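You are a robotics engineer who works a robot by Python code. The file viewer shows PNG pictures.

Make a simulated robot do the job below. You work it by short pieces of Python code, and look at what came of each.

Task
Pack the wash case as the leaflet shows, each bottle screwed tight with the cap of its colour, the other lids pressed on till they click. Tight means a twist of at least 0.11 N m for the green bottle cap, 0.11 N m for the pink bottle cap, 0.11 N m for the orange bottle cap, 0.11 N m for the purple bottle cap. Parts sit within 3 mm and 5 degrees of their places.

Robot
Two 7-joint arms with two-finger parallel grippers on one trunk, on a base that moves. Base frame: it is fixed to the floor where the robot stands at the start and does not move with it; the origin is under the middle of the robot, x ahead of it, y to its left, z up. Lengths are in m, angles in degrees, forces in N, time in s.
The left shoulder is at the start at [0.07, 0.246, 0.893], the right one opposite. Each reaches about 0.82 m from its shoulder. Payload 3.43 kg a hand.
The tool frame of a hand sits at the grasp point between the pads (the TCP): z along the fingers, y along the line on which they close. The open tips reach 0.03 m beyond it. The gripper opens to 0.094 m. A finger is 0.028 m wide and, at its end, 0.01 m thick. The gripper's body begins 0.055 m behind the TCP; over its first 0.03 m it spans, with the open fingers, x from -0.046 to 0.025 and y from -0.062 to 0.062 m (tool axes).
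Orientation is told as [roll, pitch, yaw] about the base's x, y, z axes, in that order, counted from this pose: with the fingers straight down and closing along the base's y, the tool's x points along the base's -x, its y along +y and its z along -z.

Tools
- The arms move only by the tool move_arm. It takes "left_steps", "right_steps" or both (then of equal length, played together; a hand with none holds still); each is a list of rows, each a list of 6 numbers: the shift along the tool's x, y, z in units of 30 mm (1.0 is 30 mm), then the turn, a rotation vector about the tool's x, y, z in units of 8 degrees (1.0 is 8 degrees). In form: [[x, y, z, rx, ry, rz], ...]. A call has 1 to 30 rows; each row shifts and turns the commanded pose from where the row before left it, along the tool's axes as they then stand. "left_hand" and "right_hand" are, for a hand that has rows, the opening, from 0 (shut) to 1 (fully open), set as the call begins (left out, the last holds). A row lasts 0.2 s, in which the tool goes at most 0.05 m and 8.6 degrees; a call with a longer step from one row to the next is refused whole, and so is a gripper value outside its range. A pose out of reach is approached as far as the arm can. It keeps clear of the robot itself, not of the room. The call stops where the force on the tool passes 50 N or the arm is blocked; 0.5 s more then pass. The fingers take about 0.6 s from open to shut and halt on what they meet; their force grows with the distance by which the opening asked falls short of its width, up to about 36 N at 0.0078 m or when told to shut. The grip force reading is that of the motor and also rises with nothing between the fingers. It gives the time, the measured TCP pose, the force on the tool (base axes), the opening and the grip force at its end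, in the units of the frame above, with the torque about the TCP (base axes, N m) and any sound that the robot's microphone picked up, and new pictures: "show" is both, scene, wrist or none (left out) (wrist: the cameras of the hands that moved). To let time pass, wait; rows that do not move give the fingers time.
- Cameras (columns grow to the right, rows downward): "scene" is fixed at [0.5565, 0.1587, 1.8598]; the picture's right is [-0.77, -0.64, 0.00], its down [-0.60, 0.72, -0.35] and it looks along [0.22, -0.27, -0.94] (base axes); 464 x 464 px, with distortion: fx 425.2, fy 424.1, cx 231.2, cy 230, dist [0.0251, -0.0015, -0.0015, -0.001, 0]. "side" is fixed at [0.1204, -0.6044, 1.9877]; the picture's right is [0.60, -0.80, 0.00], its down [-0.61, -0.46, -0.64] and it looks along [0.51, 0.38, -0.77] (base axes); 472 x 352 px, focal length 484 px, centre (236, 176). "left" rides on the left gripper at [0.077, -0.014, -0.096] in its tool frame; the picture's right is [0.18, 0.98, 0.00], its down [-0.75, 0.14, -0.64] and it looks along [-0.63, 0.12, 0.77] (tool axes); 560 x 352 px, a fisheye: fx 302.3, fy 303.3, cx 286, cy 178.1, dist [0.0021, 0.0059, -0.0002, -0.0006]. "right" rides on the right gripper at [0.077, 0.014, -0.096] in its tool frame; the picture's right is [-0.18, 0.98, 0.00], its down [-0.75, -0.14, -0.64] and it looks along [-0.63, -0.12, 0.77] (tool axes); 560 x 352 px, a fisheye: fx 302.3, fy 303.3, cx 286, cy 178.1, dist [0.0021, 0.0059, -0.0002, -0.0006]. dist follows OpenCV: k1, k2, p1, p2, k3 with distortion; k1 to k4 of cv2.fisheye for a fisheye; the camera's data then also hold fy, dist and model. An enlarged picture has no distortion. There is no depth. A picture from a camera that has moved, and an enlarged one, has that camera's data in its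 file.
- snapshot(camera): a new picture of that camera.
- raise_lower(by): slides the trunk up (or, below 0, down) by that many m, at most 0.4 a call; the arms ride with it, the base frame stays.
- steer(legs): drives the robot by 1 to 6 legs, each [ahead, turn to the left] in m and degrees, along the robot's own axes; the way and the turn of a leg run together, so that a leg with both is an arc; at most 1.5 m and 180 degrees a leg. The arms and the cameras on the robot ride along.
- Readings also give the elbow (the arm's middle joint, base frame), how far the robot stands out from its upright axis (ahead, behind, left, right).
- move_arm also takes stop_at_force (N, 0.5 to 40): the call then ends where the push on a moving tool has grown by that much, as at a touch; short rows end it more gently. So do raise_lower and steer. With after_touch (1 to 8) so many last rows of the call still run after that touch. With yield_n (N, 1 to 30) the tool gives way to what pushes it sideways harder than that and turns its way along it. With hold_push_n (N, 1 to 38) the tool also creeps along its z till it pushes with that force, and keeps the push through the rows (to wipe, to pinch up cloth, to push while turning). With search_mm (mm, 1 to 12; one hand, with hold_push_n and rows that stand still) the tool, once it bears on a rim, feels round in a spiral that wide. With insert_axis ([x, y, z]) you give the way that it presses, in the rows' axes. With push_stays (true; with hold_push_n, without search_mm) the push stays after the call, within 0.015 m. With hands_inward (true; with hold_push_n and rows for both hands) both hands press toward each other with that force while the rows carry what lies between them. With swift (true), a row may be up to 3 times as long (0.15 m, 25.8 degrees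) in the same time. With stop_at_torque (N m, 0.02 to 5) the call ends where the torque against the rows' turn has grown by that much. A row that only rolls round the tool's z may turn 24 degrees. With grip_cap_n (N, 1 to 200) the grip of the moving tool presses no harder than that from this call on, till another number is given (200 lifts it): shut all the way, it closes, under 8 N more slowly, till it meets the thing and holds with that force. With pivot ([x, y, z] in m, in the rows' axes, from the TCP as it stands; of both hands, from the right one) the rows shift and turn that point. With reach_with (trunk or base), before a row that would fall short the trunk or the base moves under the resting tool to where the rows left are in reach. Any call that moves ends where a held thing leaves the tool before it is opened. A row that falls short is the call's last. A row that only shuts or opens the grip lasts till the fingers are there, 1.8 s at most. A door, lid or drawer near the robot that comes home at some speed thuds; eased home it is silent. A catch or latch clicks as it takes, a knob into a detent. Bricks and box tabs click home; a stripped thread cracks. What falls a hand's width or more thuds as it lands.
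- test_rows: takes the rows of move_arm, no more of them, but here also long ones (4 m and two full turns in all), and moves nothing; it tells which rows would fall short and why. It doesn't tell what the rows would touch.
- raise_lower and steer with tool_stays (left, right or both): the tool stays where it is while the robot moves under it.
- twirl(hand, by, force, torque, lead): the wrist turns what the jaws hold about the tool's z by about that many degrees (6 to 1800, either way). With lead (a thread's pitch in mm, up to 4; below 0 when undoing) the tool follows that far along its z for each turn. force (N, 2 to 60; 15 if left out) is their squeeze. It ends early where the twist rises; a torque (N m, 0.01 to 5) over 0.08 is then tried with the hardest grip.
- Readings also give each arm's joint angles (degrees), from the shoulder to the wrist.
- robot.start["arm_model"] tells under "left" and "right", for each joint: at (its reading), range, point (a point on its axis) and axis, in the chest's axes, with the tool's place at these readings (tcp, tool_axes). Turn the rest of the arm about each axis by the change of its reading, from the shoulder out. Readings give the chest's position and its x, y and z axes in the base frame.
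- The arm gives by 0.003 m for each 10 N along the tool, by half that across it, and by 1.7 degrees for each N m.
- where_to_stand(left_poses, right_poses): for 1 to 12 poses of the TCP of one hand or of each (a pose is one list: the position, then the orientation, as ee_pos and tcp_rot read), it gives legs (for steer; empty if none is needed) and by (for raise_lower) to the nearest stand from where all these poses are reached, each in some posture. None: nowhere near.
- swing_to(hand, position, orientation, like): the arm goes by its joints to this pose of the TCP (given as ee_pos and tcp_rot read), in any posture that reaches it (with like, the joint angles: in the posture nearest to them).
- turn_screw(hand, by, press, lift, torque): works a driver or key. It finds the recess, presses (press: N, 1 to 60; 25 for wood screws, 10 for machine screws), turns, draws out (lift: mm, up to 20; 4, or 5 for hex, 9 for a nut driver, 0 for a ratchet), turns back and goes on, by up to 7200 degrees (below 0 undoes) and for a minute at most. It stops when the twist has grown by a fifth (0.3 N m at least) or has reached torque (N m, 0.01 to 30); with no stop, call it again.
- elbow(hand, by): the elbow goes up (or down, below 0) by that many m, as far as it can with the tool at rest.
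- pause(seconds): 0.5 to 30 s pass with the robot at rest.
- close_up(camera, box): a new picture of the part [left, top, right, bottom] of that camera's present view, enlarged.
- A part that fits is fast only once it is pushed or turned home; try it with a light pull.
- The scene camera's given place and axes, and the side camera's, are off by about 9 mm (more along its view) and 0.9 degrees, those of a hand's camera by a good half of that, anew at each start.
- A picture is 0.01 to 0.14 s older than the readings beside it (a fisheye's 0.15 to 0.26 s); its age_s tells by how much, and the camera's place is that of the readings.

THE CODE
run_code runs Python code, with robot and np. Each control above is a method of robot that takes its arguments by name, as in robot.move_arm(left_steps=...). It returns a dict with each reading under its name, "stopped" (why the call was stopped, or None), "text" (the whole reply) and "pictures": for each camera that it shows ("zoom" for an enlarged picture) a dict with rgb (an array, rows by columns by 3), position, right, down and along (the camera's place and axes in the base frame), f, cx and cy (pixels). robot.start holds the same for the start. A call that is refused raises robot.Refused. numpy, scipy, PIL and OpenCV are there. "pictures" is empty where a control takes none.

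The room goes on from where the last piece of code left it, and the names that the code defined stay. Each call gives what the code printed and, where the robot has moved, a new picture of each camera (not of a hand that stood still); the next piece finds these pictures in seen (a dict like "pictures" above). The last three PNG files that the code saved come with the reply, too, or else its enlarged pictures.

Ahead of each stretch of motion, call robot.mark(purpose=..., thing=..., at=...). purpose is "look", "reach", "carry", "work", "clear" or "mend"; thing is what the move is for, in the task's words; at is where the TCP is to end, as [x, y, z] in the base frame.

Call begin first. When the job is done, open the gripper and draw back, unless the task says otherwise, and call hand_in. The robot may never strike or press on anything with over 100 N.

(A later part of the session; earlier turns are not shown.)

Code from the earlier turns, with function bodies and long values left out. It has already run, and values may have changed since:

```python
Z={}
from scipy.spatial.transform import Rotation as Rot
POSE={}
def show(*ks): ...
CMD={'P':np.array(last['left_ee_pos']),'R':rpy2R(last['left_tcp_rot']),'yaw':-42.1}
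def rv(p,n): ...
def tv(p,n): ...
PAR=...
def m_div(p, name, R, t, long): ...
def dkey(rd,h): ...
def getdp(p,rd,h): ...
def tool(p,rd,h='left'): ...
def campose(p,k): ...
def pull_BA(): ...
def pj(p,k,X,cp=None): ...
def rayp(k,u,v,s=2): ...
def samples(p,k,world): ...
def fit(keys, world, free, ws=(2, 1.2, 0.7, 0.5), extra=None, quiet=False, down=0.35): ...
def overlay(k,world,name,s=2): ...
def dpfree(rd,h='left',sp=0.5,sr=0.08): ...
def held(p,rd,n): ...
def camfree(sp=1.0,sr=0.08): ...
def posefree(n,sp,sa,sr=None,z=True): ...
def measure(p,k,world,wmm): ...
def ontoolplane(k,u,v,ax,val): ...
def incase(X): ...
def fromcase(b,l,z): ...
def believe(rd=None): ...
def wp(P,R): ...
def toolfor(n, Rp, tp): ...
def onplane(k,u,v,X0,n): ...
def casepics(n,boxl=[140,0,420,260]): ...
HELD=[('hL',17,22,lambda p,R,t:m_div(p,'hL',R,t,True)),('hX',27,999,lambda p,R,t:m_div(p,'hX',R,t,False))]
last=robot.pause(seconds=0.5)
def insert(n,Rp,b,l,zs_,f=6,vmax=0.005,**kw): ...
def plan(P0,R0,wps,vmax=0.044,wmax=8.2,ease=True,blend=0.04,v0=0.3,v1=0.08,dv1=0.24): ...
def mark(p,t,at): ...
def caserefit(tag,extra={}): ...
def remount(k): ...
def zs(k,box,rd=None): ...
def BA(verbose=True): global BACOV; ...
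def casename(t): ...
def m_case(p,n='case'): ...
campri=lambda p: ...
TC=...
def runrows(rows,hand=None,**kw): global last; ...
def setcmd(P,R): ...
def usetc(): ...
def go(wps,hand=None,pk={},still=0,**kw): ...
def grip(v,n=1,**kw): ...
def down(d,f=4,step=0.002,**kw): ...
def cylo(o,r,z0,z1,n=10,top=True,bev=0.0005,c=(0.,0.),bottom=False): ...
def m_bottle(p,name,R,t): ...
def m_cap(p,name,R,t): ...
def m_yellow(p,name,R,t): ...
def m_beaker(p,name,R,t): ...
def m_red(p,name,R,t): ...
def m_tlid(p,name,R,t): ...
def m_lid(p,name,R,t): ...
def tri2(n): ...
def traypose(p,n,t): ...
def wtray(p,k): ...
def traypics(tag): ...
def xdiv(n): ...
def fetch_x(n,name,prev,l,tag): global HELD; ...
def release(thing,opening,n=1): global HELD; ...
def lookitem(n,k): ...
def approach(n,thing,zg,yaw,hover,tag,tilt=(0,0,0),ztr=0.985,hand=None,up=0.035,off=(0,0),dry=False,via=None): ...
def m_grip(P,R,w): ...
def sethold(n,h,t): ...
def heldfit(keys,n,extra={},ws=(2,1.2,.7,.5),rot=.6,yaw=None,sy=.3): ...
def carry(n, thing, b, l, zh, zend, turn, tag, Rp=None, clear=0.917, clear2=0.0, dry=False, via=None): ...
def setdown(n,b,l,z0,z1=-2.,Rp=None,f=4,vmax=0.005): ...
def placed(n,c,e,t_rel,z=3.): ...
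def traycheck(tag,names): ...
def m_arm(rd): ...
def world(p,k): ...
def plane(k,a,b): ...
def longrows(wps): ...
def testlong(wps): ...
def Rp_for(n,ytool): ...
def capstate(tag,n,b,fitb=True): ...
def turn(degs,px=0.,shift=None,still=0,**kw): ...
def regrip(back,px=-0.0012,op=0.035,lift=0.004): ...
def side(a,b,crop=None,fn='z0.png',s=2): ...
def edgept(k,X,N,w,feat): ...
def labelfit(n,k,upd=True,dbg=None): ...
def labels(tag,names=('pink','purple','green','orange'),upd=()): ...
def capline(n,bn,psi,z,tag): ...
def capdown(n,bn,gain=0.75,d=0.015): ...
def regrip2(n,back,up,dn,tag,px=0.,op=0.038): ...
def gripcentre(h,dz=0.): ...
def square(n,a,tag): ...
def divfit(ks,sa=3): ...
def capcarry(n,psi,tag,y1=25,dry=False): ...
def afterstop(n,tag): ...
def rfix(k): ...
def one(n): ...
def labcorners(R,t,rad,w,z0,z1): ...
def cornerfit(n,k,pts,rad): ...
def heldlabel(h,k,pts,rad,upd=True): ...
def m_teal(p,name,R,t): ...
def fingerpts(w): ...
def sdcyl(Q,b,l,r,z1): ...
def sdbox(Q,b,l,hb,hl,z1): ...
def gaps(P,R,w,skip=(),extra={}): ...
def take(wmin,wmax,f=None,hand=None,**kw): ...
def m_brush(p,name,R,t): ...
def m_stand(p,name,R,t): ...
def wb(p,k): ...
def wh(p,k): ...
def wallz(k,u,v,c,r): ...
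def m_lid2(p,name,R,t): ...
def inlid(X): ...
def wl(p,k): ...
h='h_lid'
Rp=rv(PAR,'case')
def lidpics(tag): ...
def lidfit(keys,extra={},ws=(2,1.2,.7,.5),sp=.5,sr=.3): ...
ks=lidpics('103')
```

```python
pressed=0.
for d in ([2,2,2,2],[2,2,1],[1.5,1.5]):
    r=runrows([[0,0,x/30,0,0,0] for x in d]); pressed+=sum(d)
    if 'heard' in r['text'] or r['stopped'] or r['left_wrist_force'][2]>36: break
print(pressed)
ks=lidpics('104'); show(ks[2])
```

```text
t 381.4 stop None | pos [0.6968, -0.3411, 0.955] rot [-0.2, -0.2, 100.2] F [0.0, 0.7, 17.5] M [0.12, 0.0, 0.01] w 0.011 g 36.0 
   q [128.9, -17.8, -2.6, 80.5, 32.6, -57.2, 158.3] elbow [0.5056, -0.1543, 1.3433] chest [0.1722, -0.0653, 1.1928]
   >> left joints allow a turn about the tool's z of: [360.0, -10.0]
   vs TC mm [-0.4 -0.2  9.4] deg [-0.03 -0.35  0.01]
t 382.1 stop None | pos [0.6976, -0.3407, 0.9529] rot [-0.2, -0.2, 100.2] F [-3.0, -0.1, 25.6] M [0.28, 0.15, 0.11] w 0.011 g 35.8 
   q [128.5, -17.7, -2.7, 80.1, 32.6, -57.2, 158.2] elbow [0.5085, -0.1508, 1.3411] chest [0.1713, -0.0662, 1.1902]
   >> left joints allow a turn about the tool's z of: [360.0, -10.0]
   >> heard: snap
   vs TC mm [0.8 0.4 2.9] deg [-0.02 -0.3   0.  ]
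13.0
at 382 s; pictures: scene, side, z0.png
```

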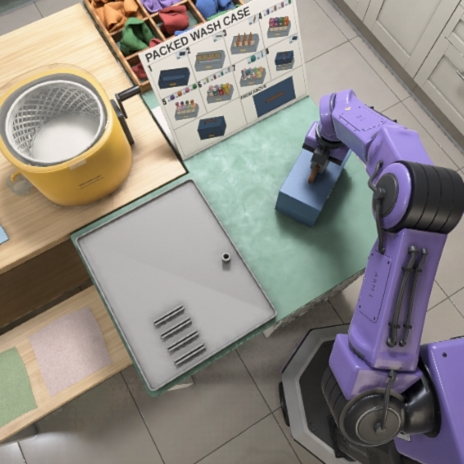

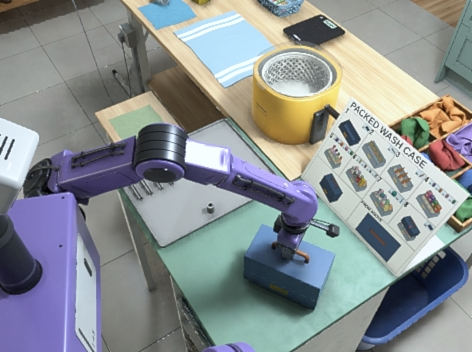

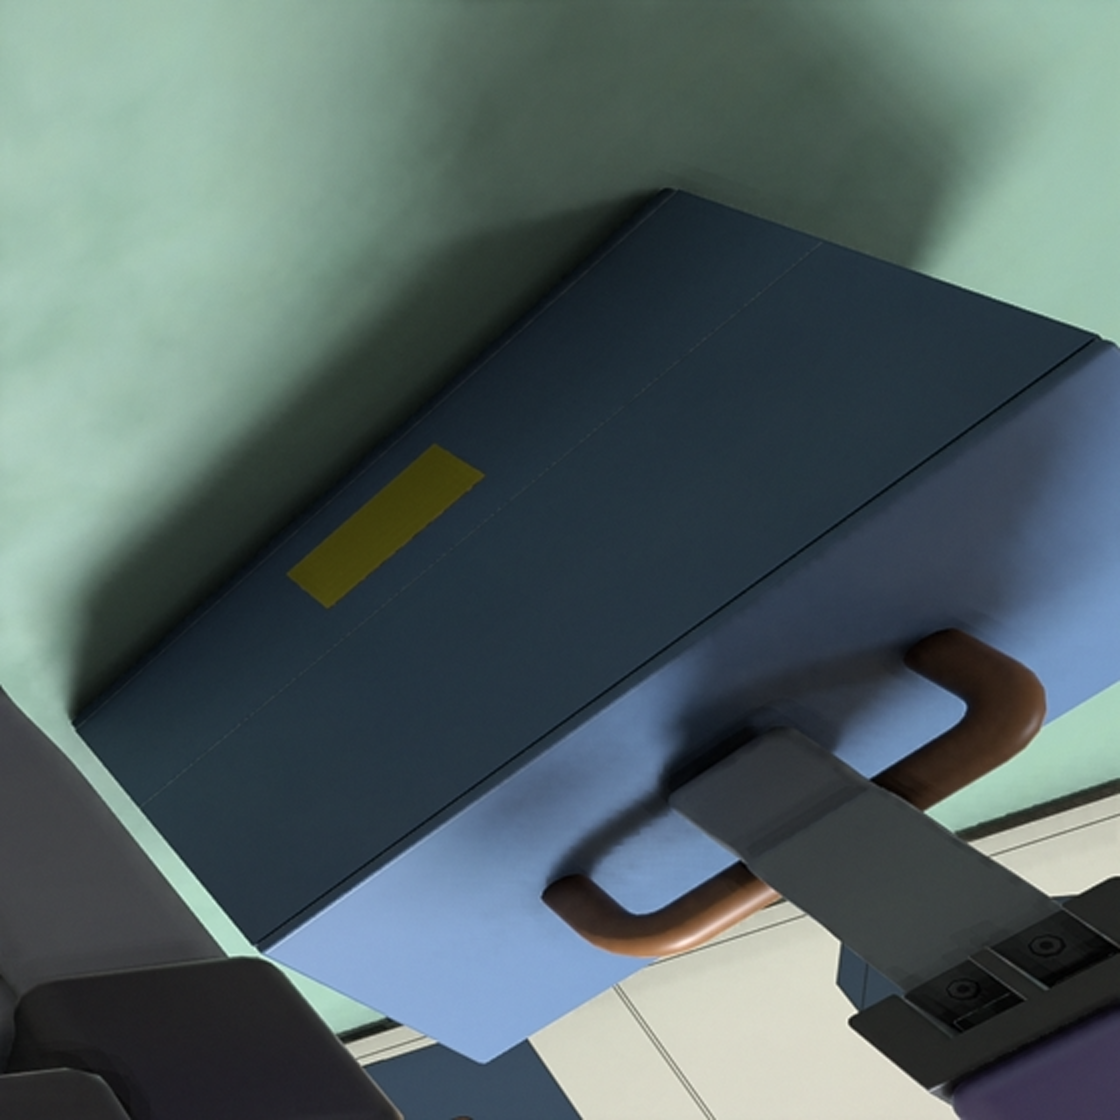

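```python
mark('work','case lid',[0.6972,-0.341,0.955])
r=runrows([[0,0,-d/30,0,0,0] for d in (3,4,4,2.5,1.5,0.8)]+[[0.]*6]*3)
ks=lidpics('105'); show(ks[2],ks[1],ks[3])
```

```text
t 384.0 stop None | pos [0.6989, -0.3402, 0.9534] rot [0.4, -0.2, 100.1] F [-2.1, -1.7, -7.1] M [-0.04, 0.05, -0.01] w 0.011 g 35.6 
   q [129.4, -17.6, -2.4, 81.1, 32.8, -57.2, 157.9] elbow [0.5079, -0.1519, 1.3443] chest [0.1766, -0.0677, 1.1918]
   >> left joints allow a turn about the tool's z of: [360.0, -10.0]
   vs TC mm [  1.8   0.8 -13.4] deg [-0.13  0.34 -0.09]
at 384 s; pictures: scene, right, side, z0.png, z1.png, z2.png
```

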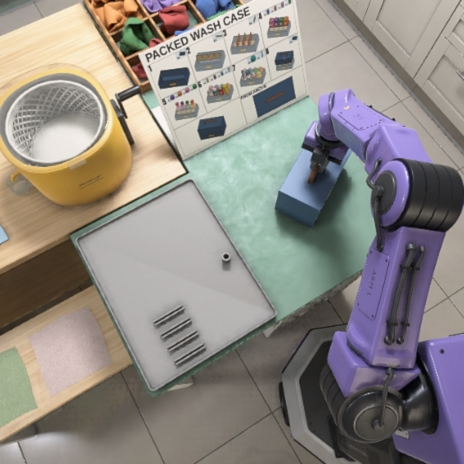

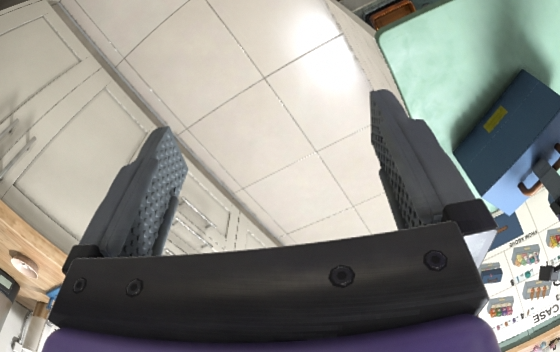

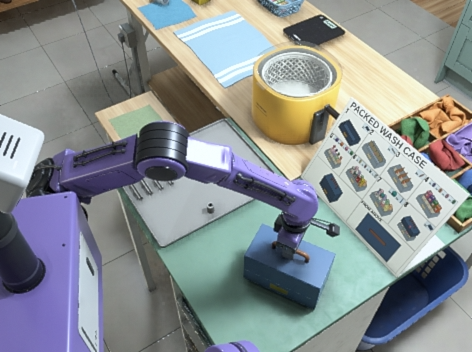

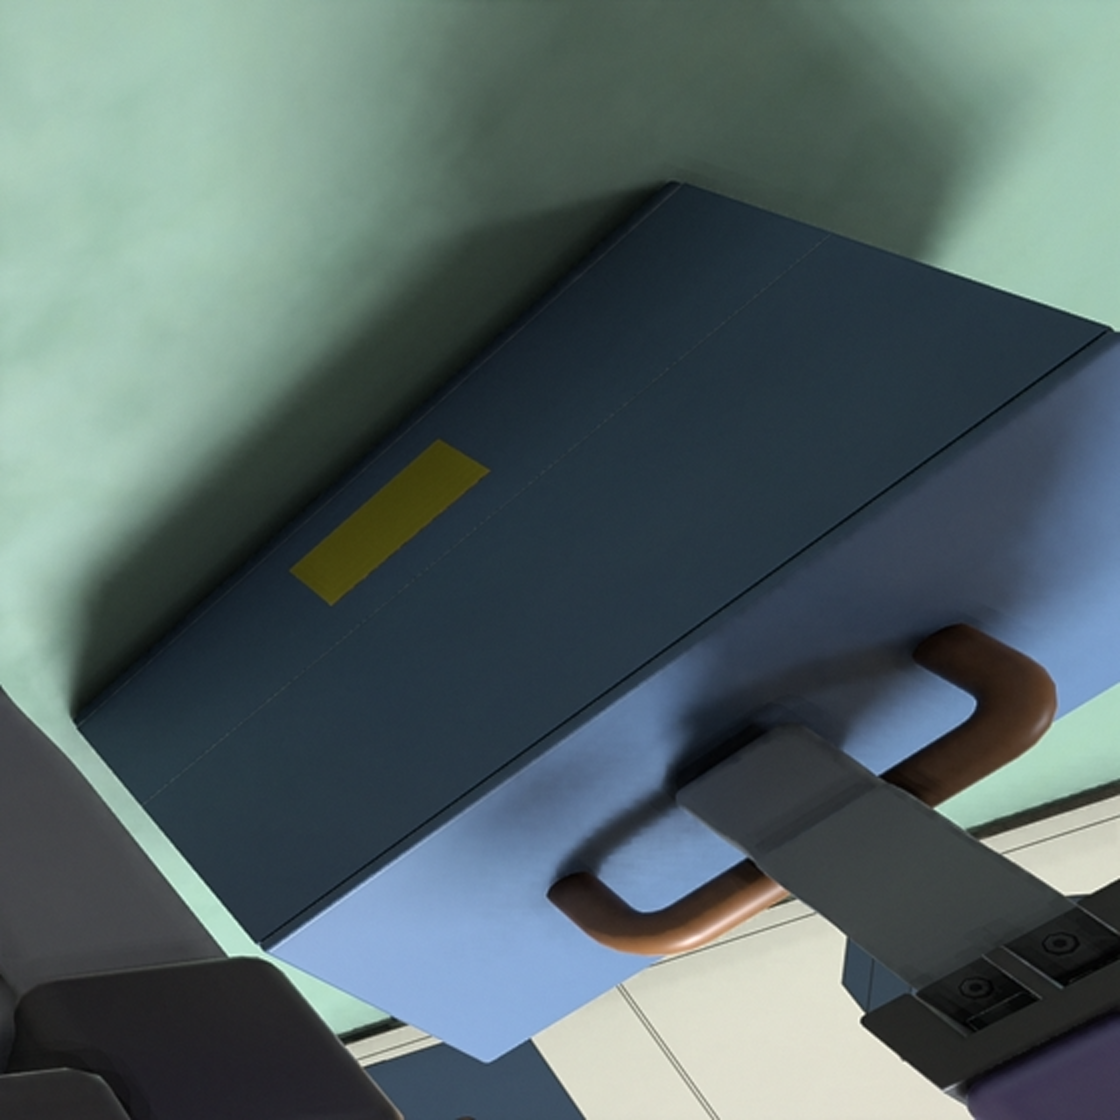

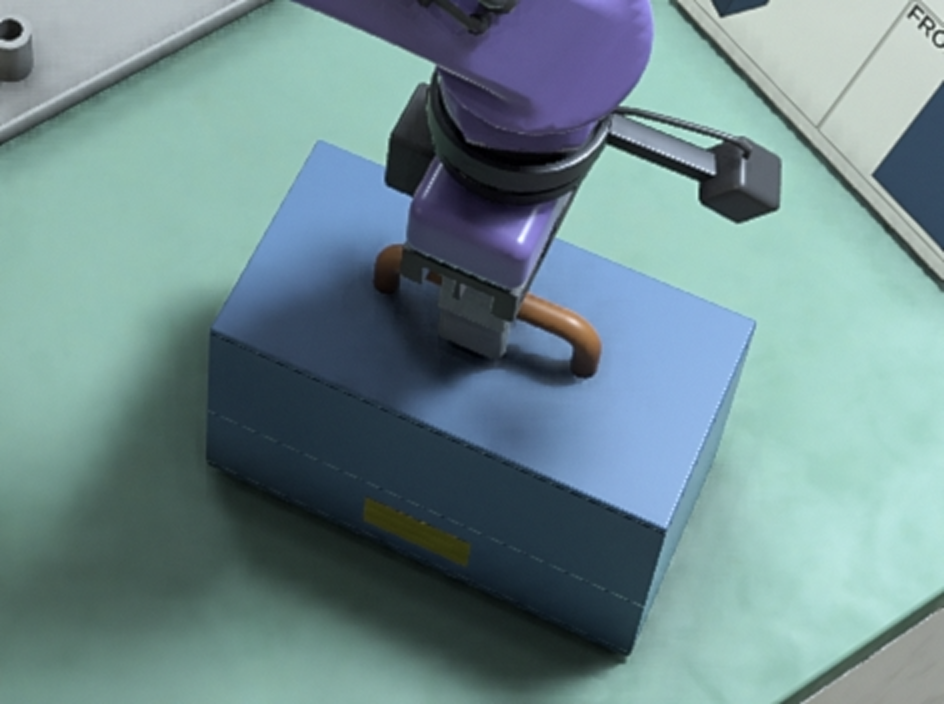

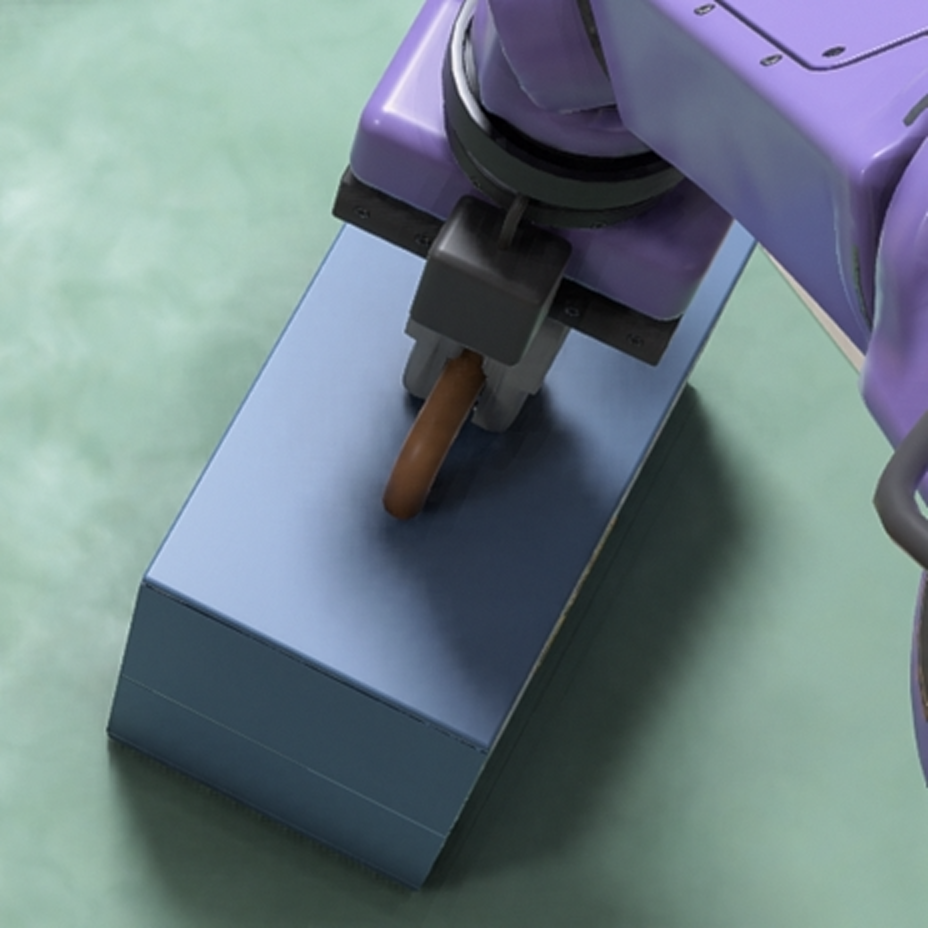

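```python
r=runrows([[0,0,1.8/30,0,0,0],[0,0,1.4/30,0,0,0]])
print(r['left_wrist_force'])
TC['P']=np.array(r['left_ee_pos']); usetc(); P0=CMD['P'].copy(); y0=CMD['yaw']; E=P0+[-0.09,0.07,0.13]
mark('clear','case lid',E)
r=grip(0.045/0.094); t_rel=r['time']-0.05; HELD=[(a,b,min(c,t_rel),f) for a,b,c,f in HELD]; usetc()
r=go([(CMD['P']+[0,0,0.085],y0),(E,y0-20)],hand=1.0,still=1,pk=dict(v0=0.2))
placed('lid',[0,0],[0],t_rel,z=48.5)
ks=lidpics('106'); rfix(ks[2])
fit(ks[1:],world,{**posefree('c_lid',1.,.5,.5),**posefree('case',1.,.4,z=False),**dpfree(last,'right',1.,.25)},ws=(1.5,1,.7,.5))
show(ks[1],ks[2],ks[3])
```

```text
t 384.9 stop None | pos [0.6985, -0.3404, 0.9532] rot [0.2, -0.2, 100.1] F [-5.2, 0.2, -0.4] M [-0.03, -0.05, -0.05] w 0.011 g 35.9 
   q [129.1, -17.6, -2.5, 80.8, 32.7, -57.1, 158.0] elbow [0.5059, -0.1536, 1.3447] chest [0.1741, -0.0677, 1.1926]
   >> left joints allow a turn about the tool's z of: [360.0, -10.0]
   vs TC mm [-0.4 -0.2  3. ] deg [-0.07  0.09 -0.08]
[-5.2, 0.2, -0.4]
t 386.1 stop None | pos [0.6991, -0.3414, 0.9533] rot [0.2, -0.2, 100.1] F [0.3, 0.0, 0.8] M [0.0, 0.02, -0.03] w 0.0449 g 0.1 
   q [129.2, -17.6, -2.5, 80.9, 32.7, -57.1, 157.9] elbow [0.5091, -0.1525, 1.3422] chest [0.1749, -0.0667, 1.1915]
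   >> left joints allow a turn about the tool's z of: [360.0, -10.0]
   vs TC mm [ 0.6 -1.   0.1] deg [-0.06  0.08 -0.07]
t 388.2 stop None | pos [0.6086, -0.2689, 1.0828] rot [0.4, 0.1, 80.3] F [0.5, -0.3, -0.5] M [0.0, 0.02, -0.01] w 0.0939 g 0.1 
   q [163.3, -11.3, 10.8, 109.6, 26.5, -61.2, 146.3] elbow [0.4312, -0.0521, 1.4564] chest [0.1749, -0.0667, 1.192]
   >> left joints allow a turn about the tool's z of: [360.0, -30.0]
   vs TC mm [ 0.1  1.5 -0.4] deg [-0.03  0.41  0.13]
   vs aim mm [ 0.1  1.5 -0.4]
n {'si_106': 112, 'r_106': 56, 'sc_106': 125} med|r| 0.41
c_lid.x=0.14(0.40)  c_lid.y=-0.10(0.25)  c_lid.a=0.03(0.21)  c_lid.z=48.04(0.28)  c_lid.rx=-0.07(0.20)  c_lid.ry=0.20(0.25)  case.x=697.56(0.33)  case.y=-341.38(0.27)  case.a=10.04(0.21)
   dp_right_388.20 [-0.07  0.45 -0.06  0.08  0.05  0.18] [0.66 0.87 0.86 0.16 0.11 0.12]
at 388 s; pictures: scene, left, side, z0.png, z1.png, z2.png
```

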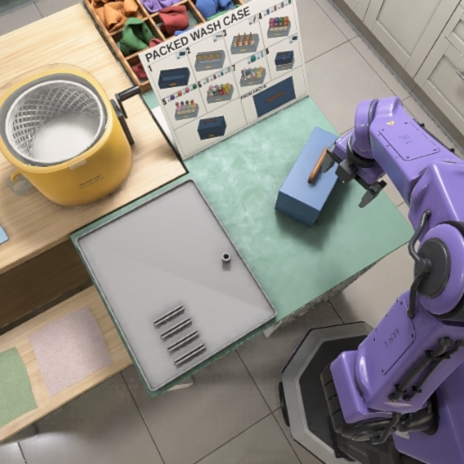

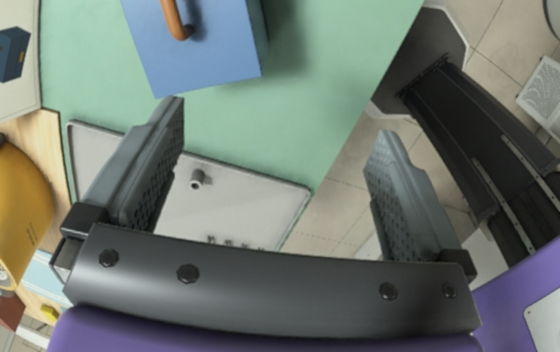

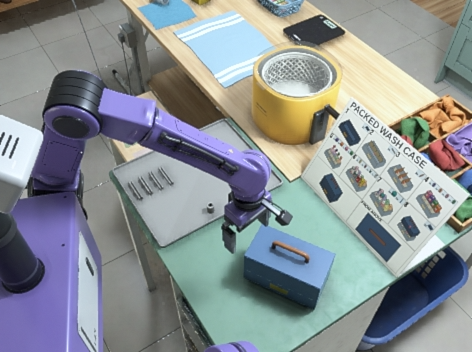

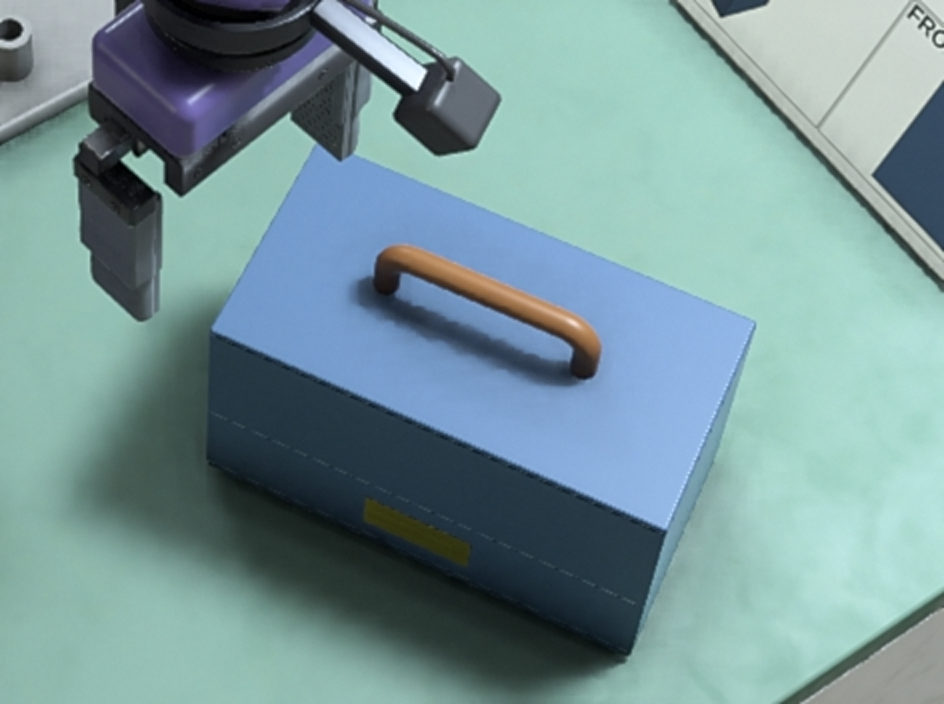

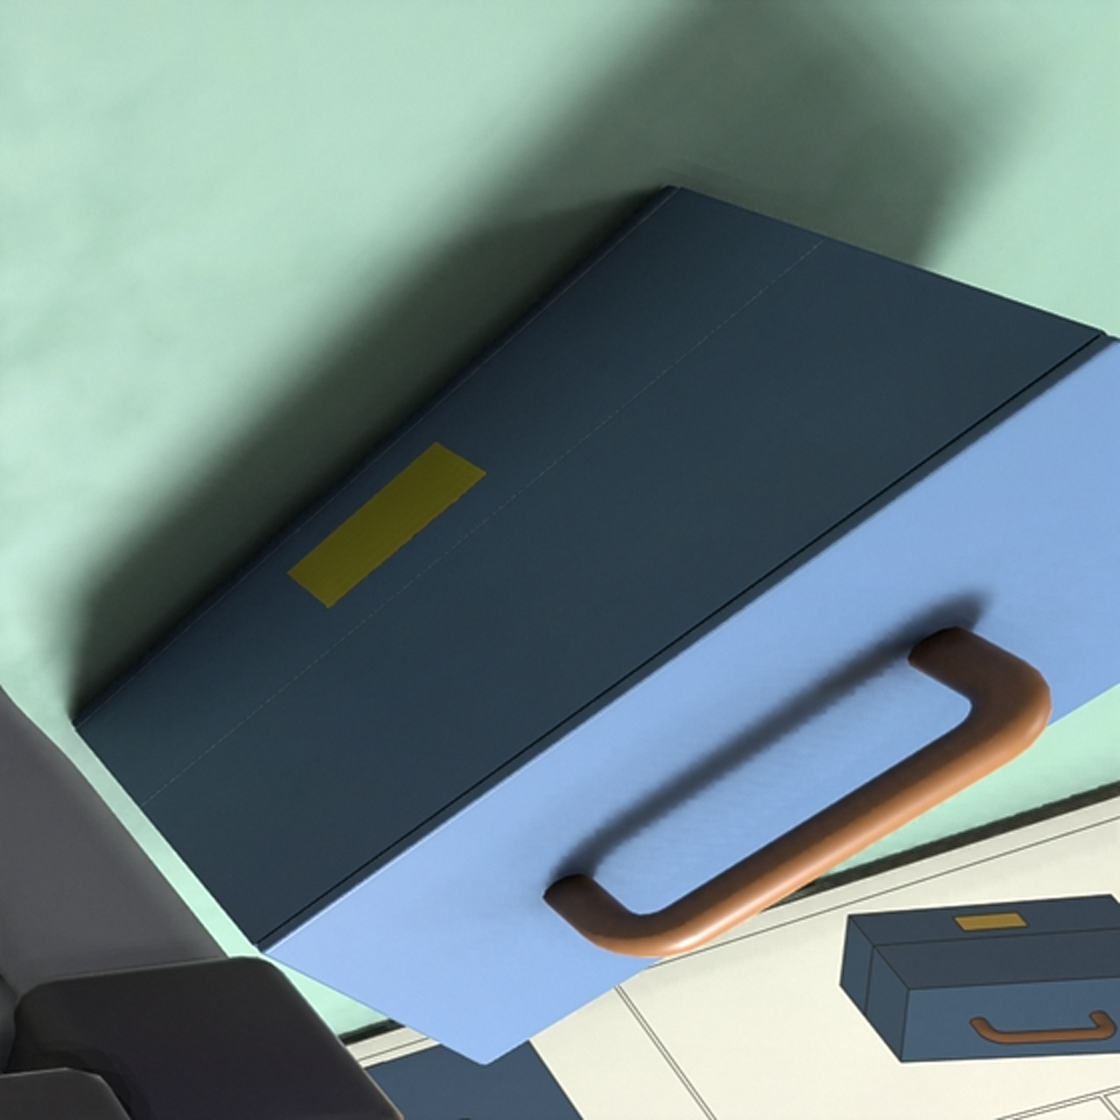

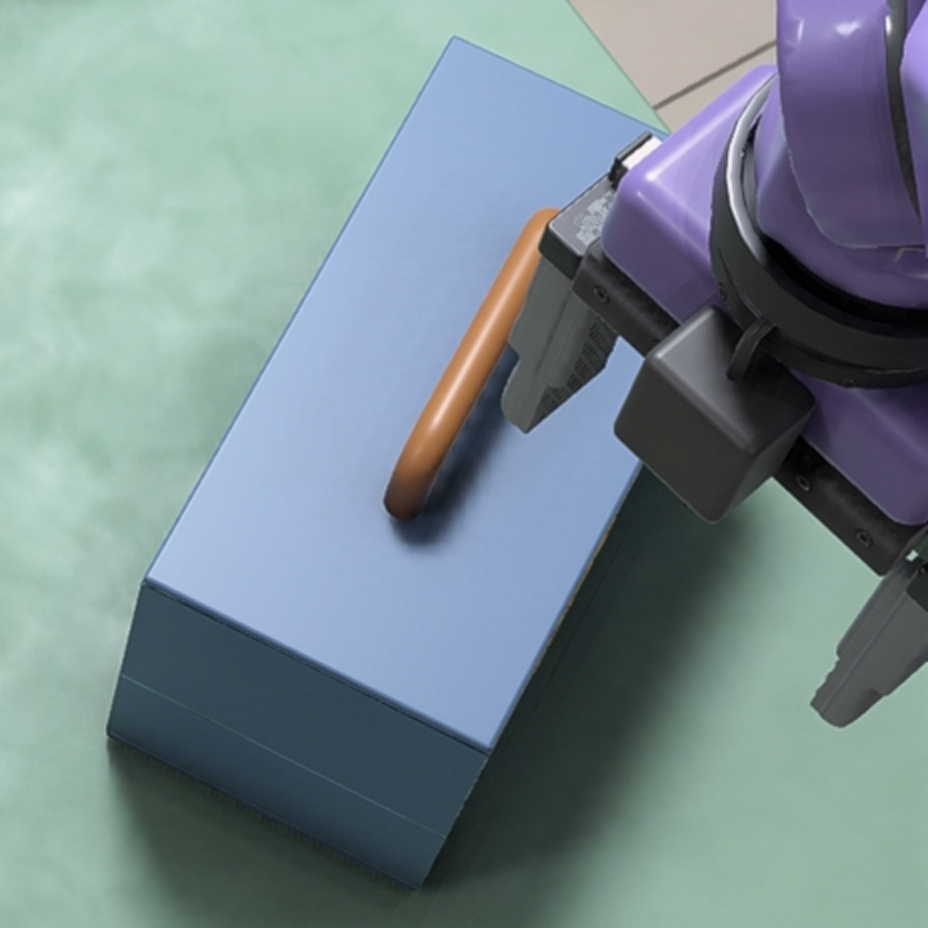

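Request:
hand_in()

```text
Handed in.
```

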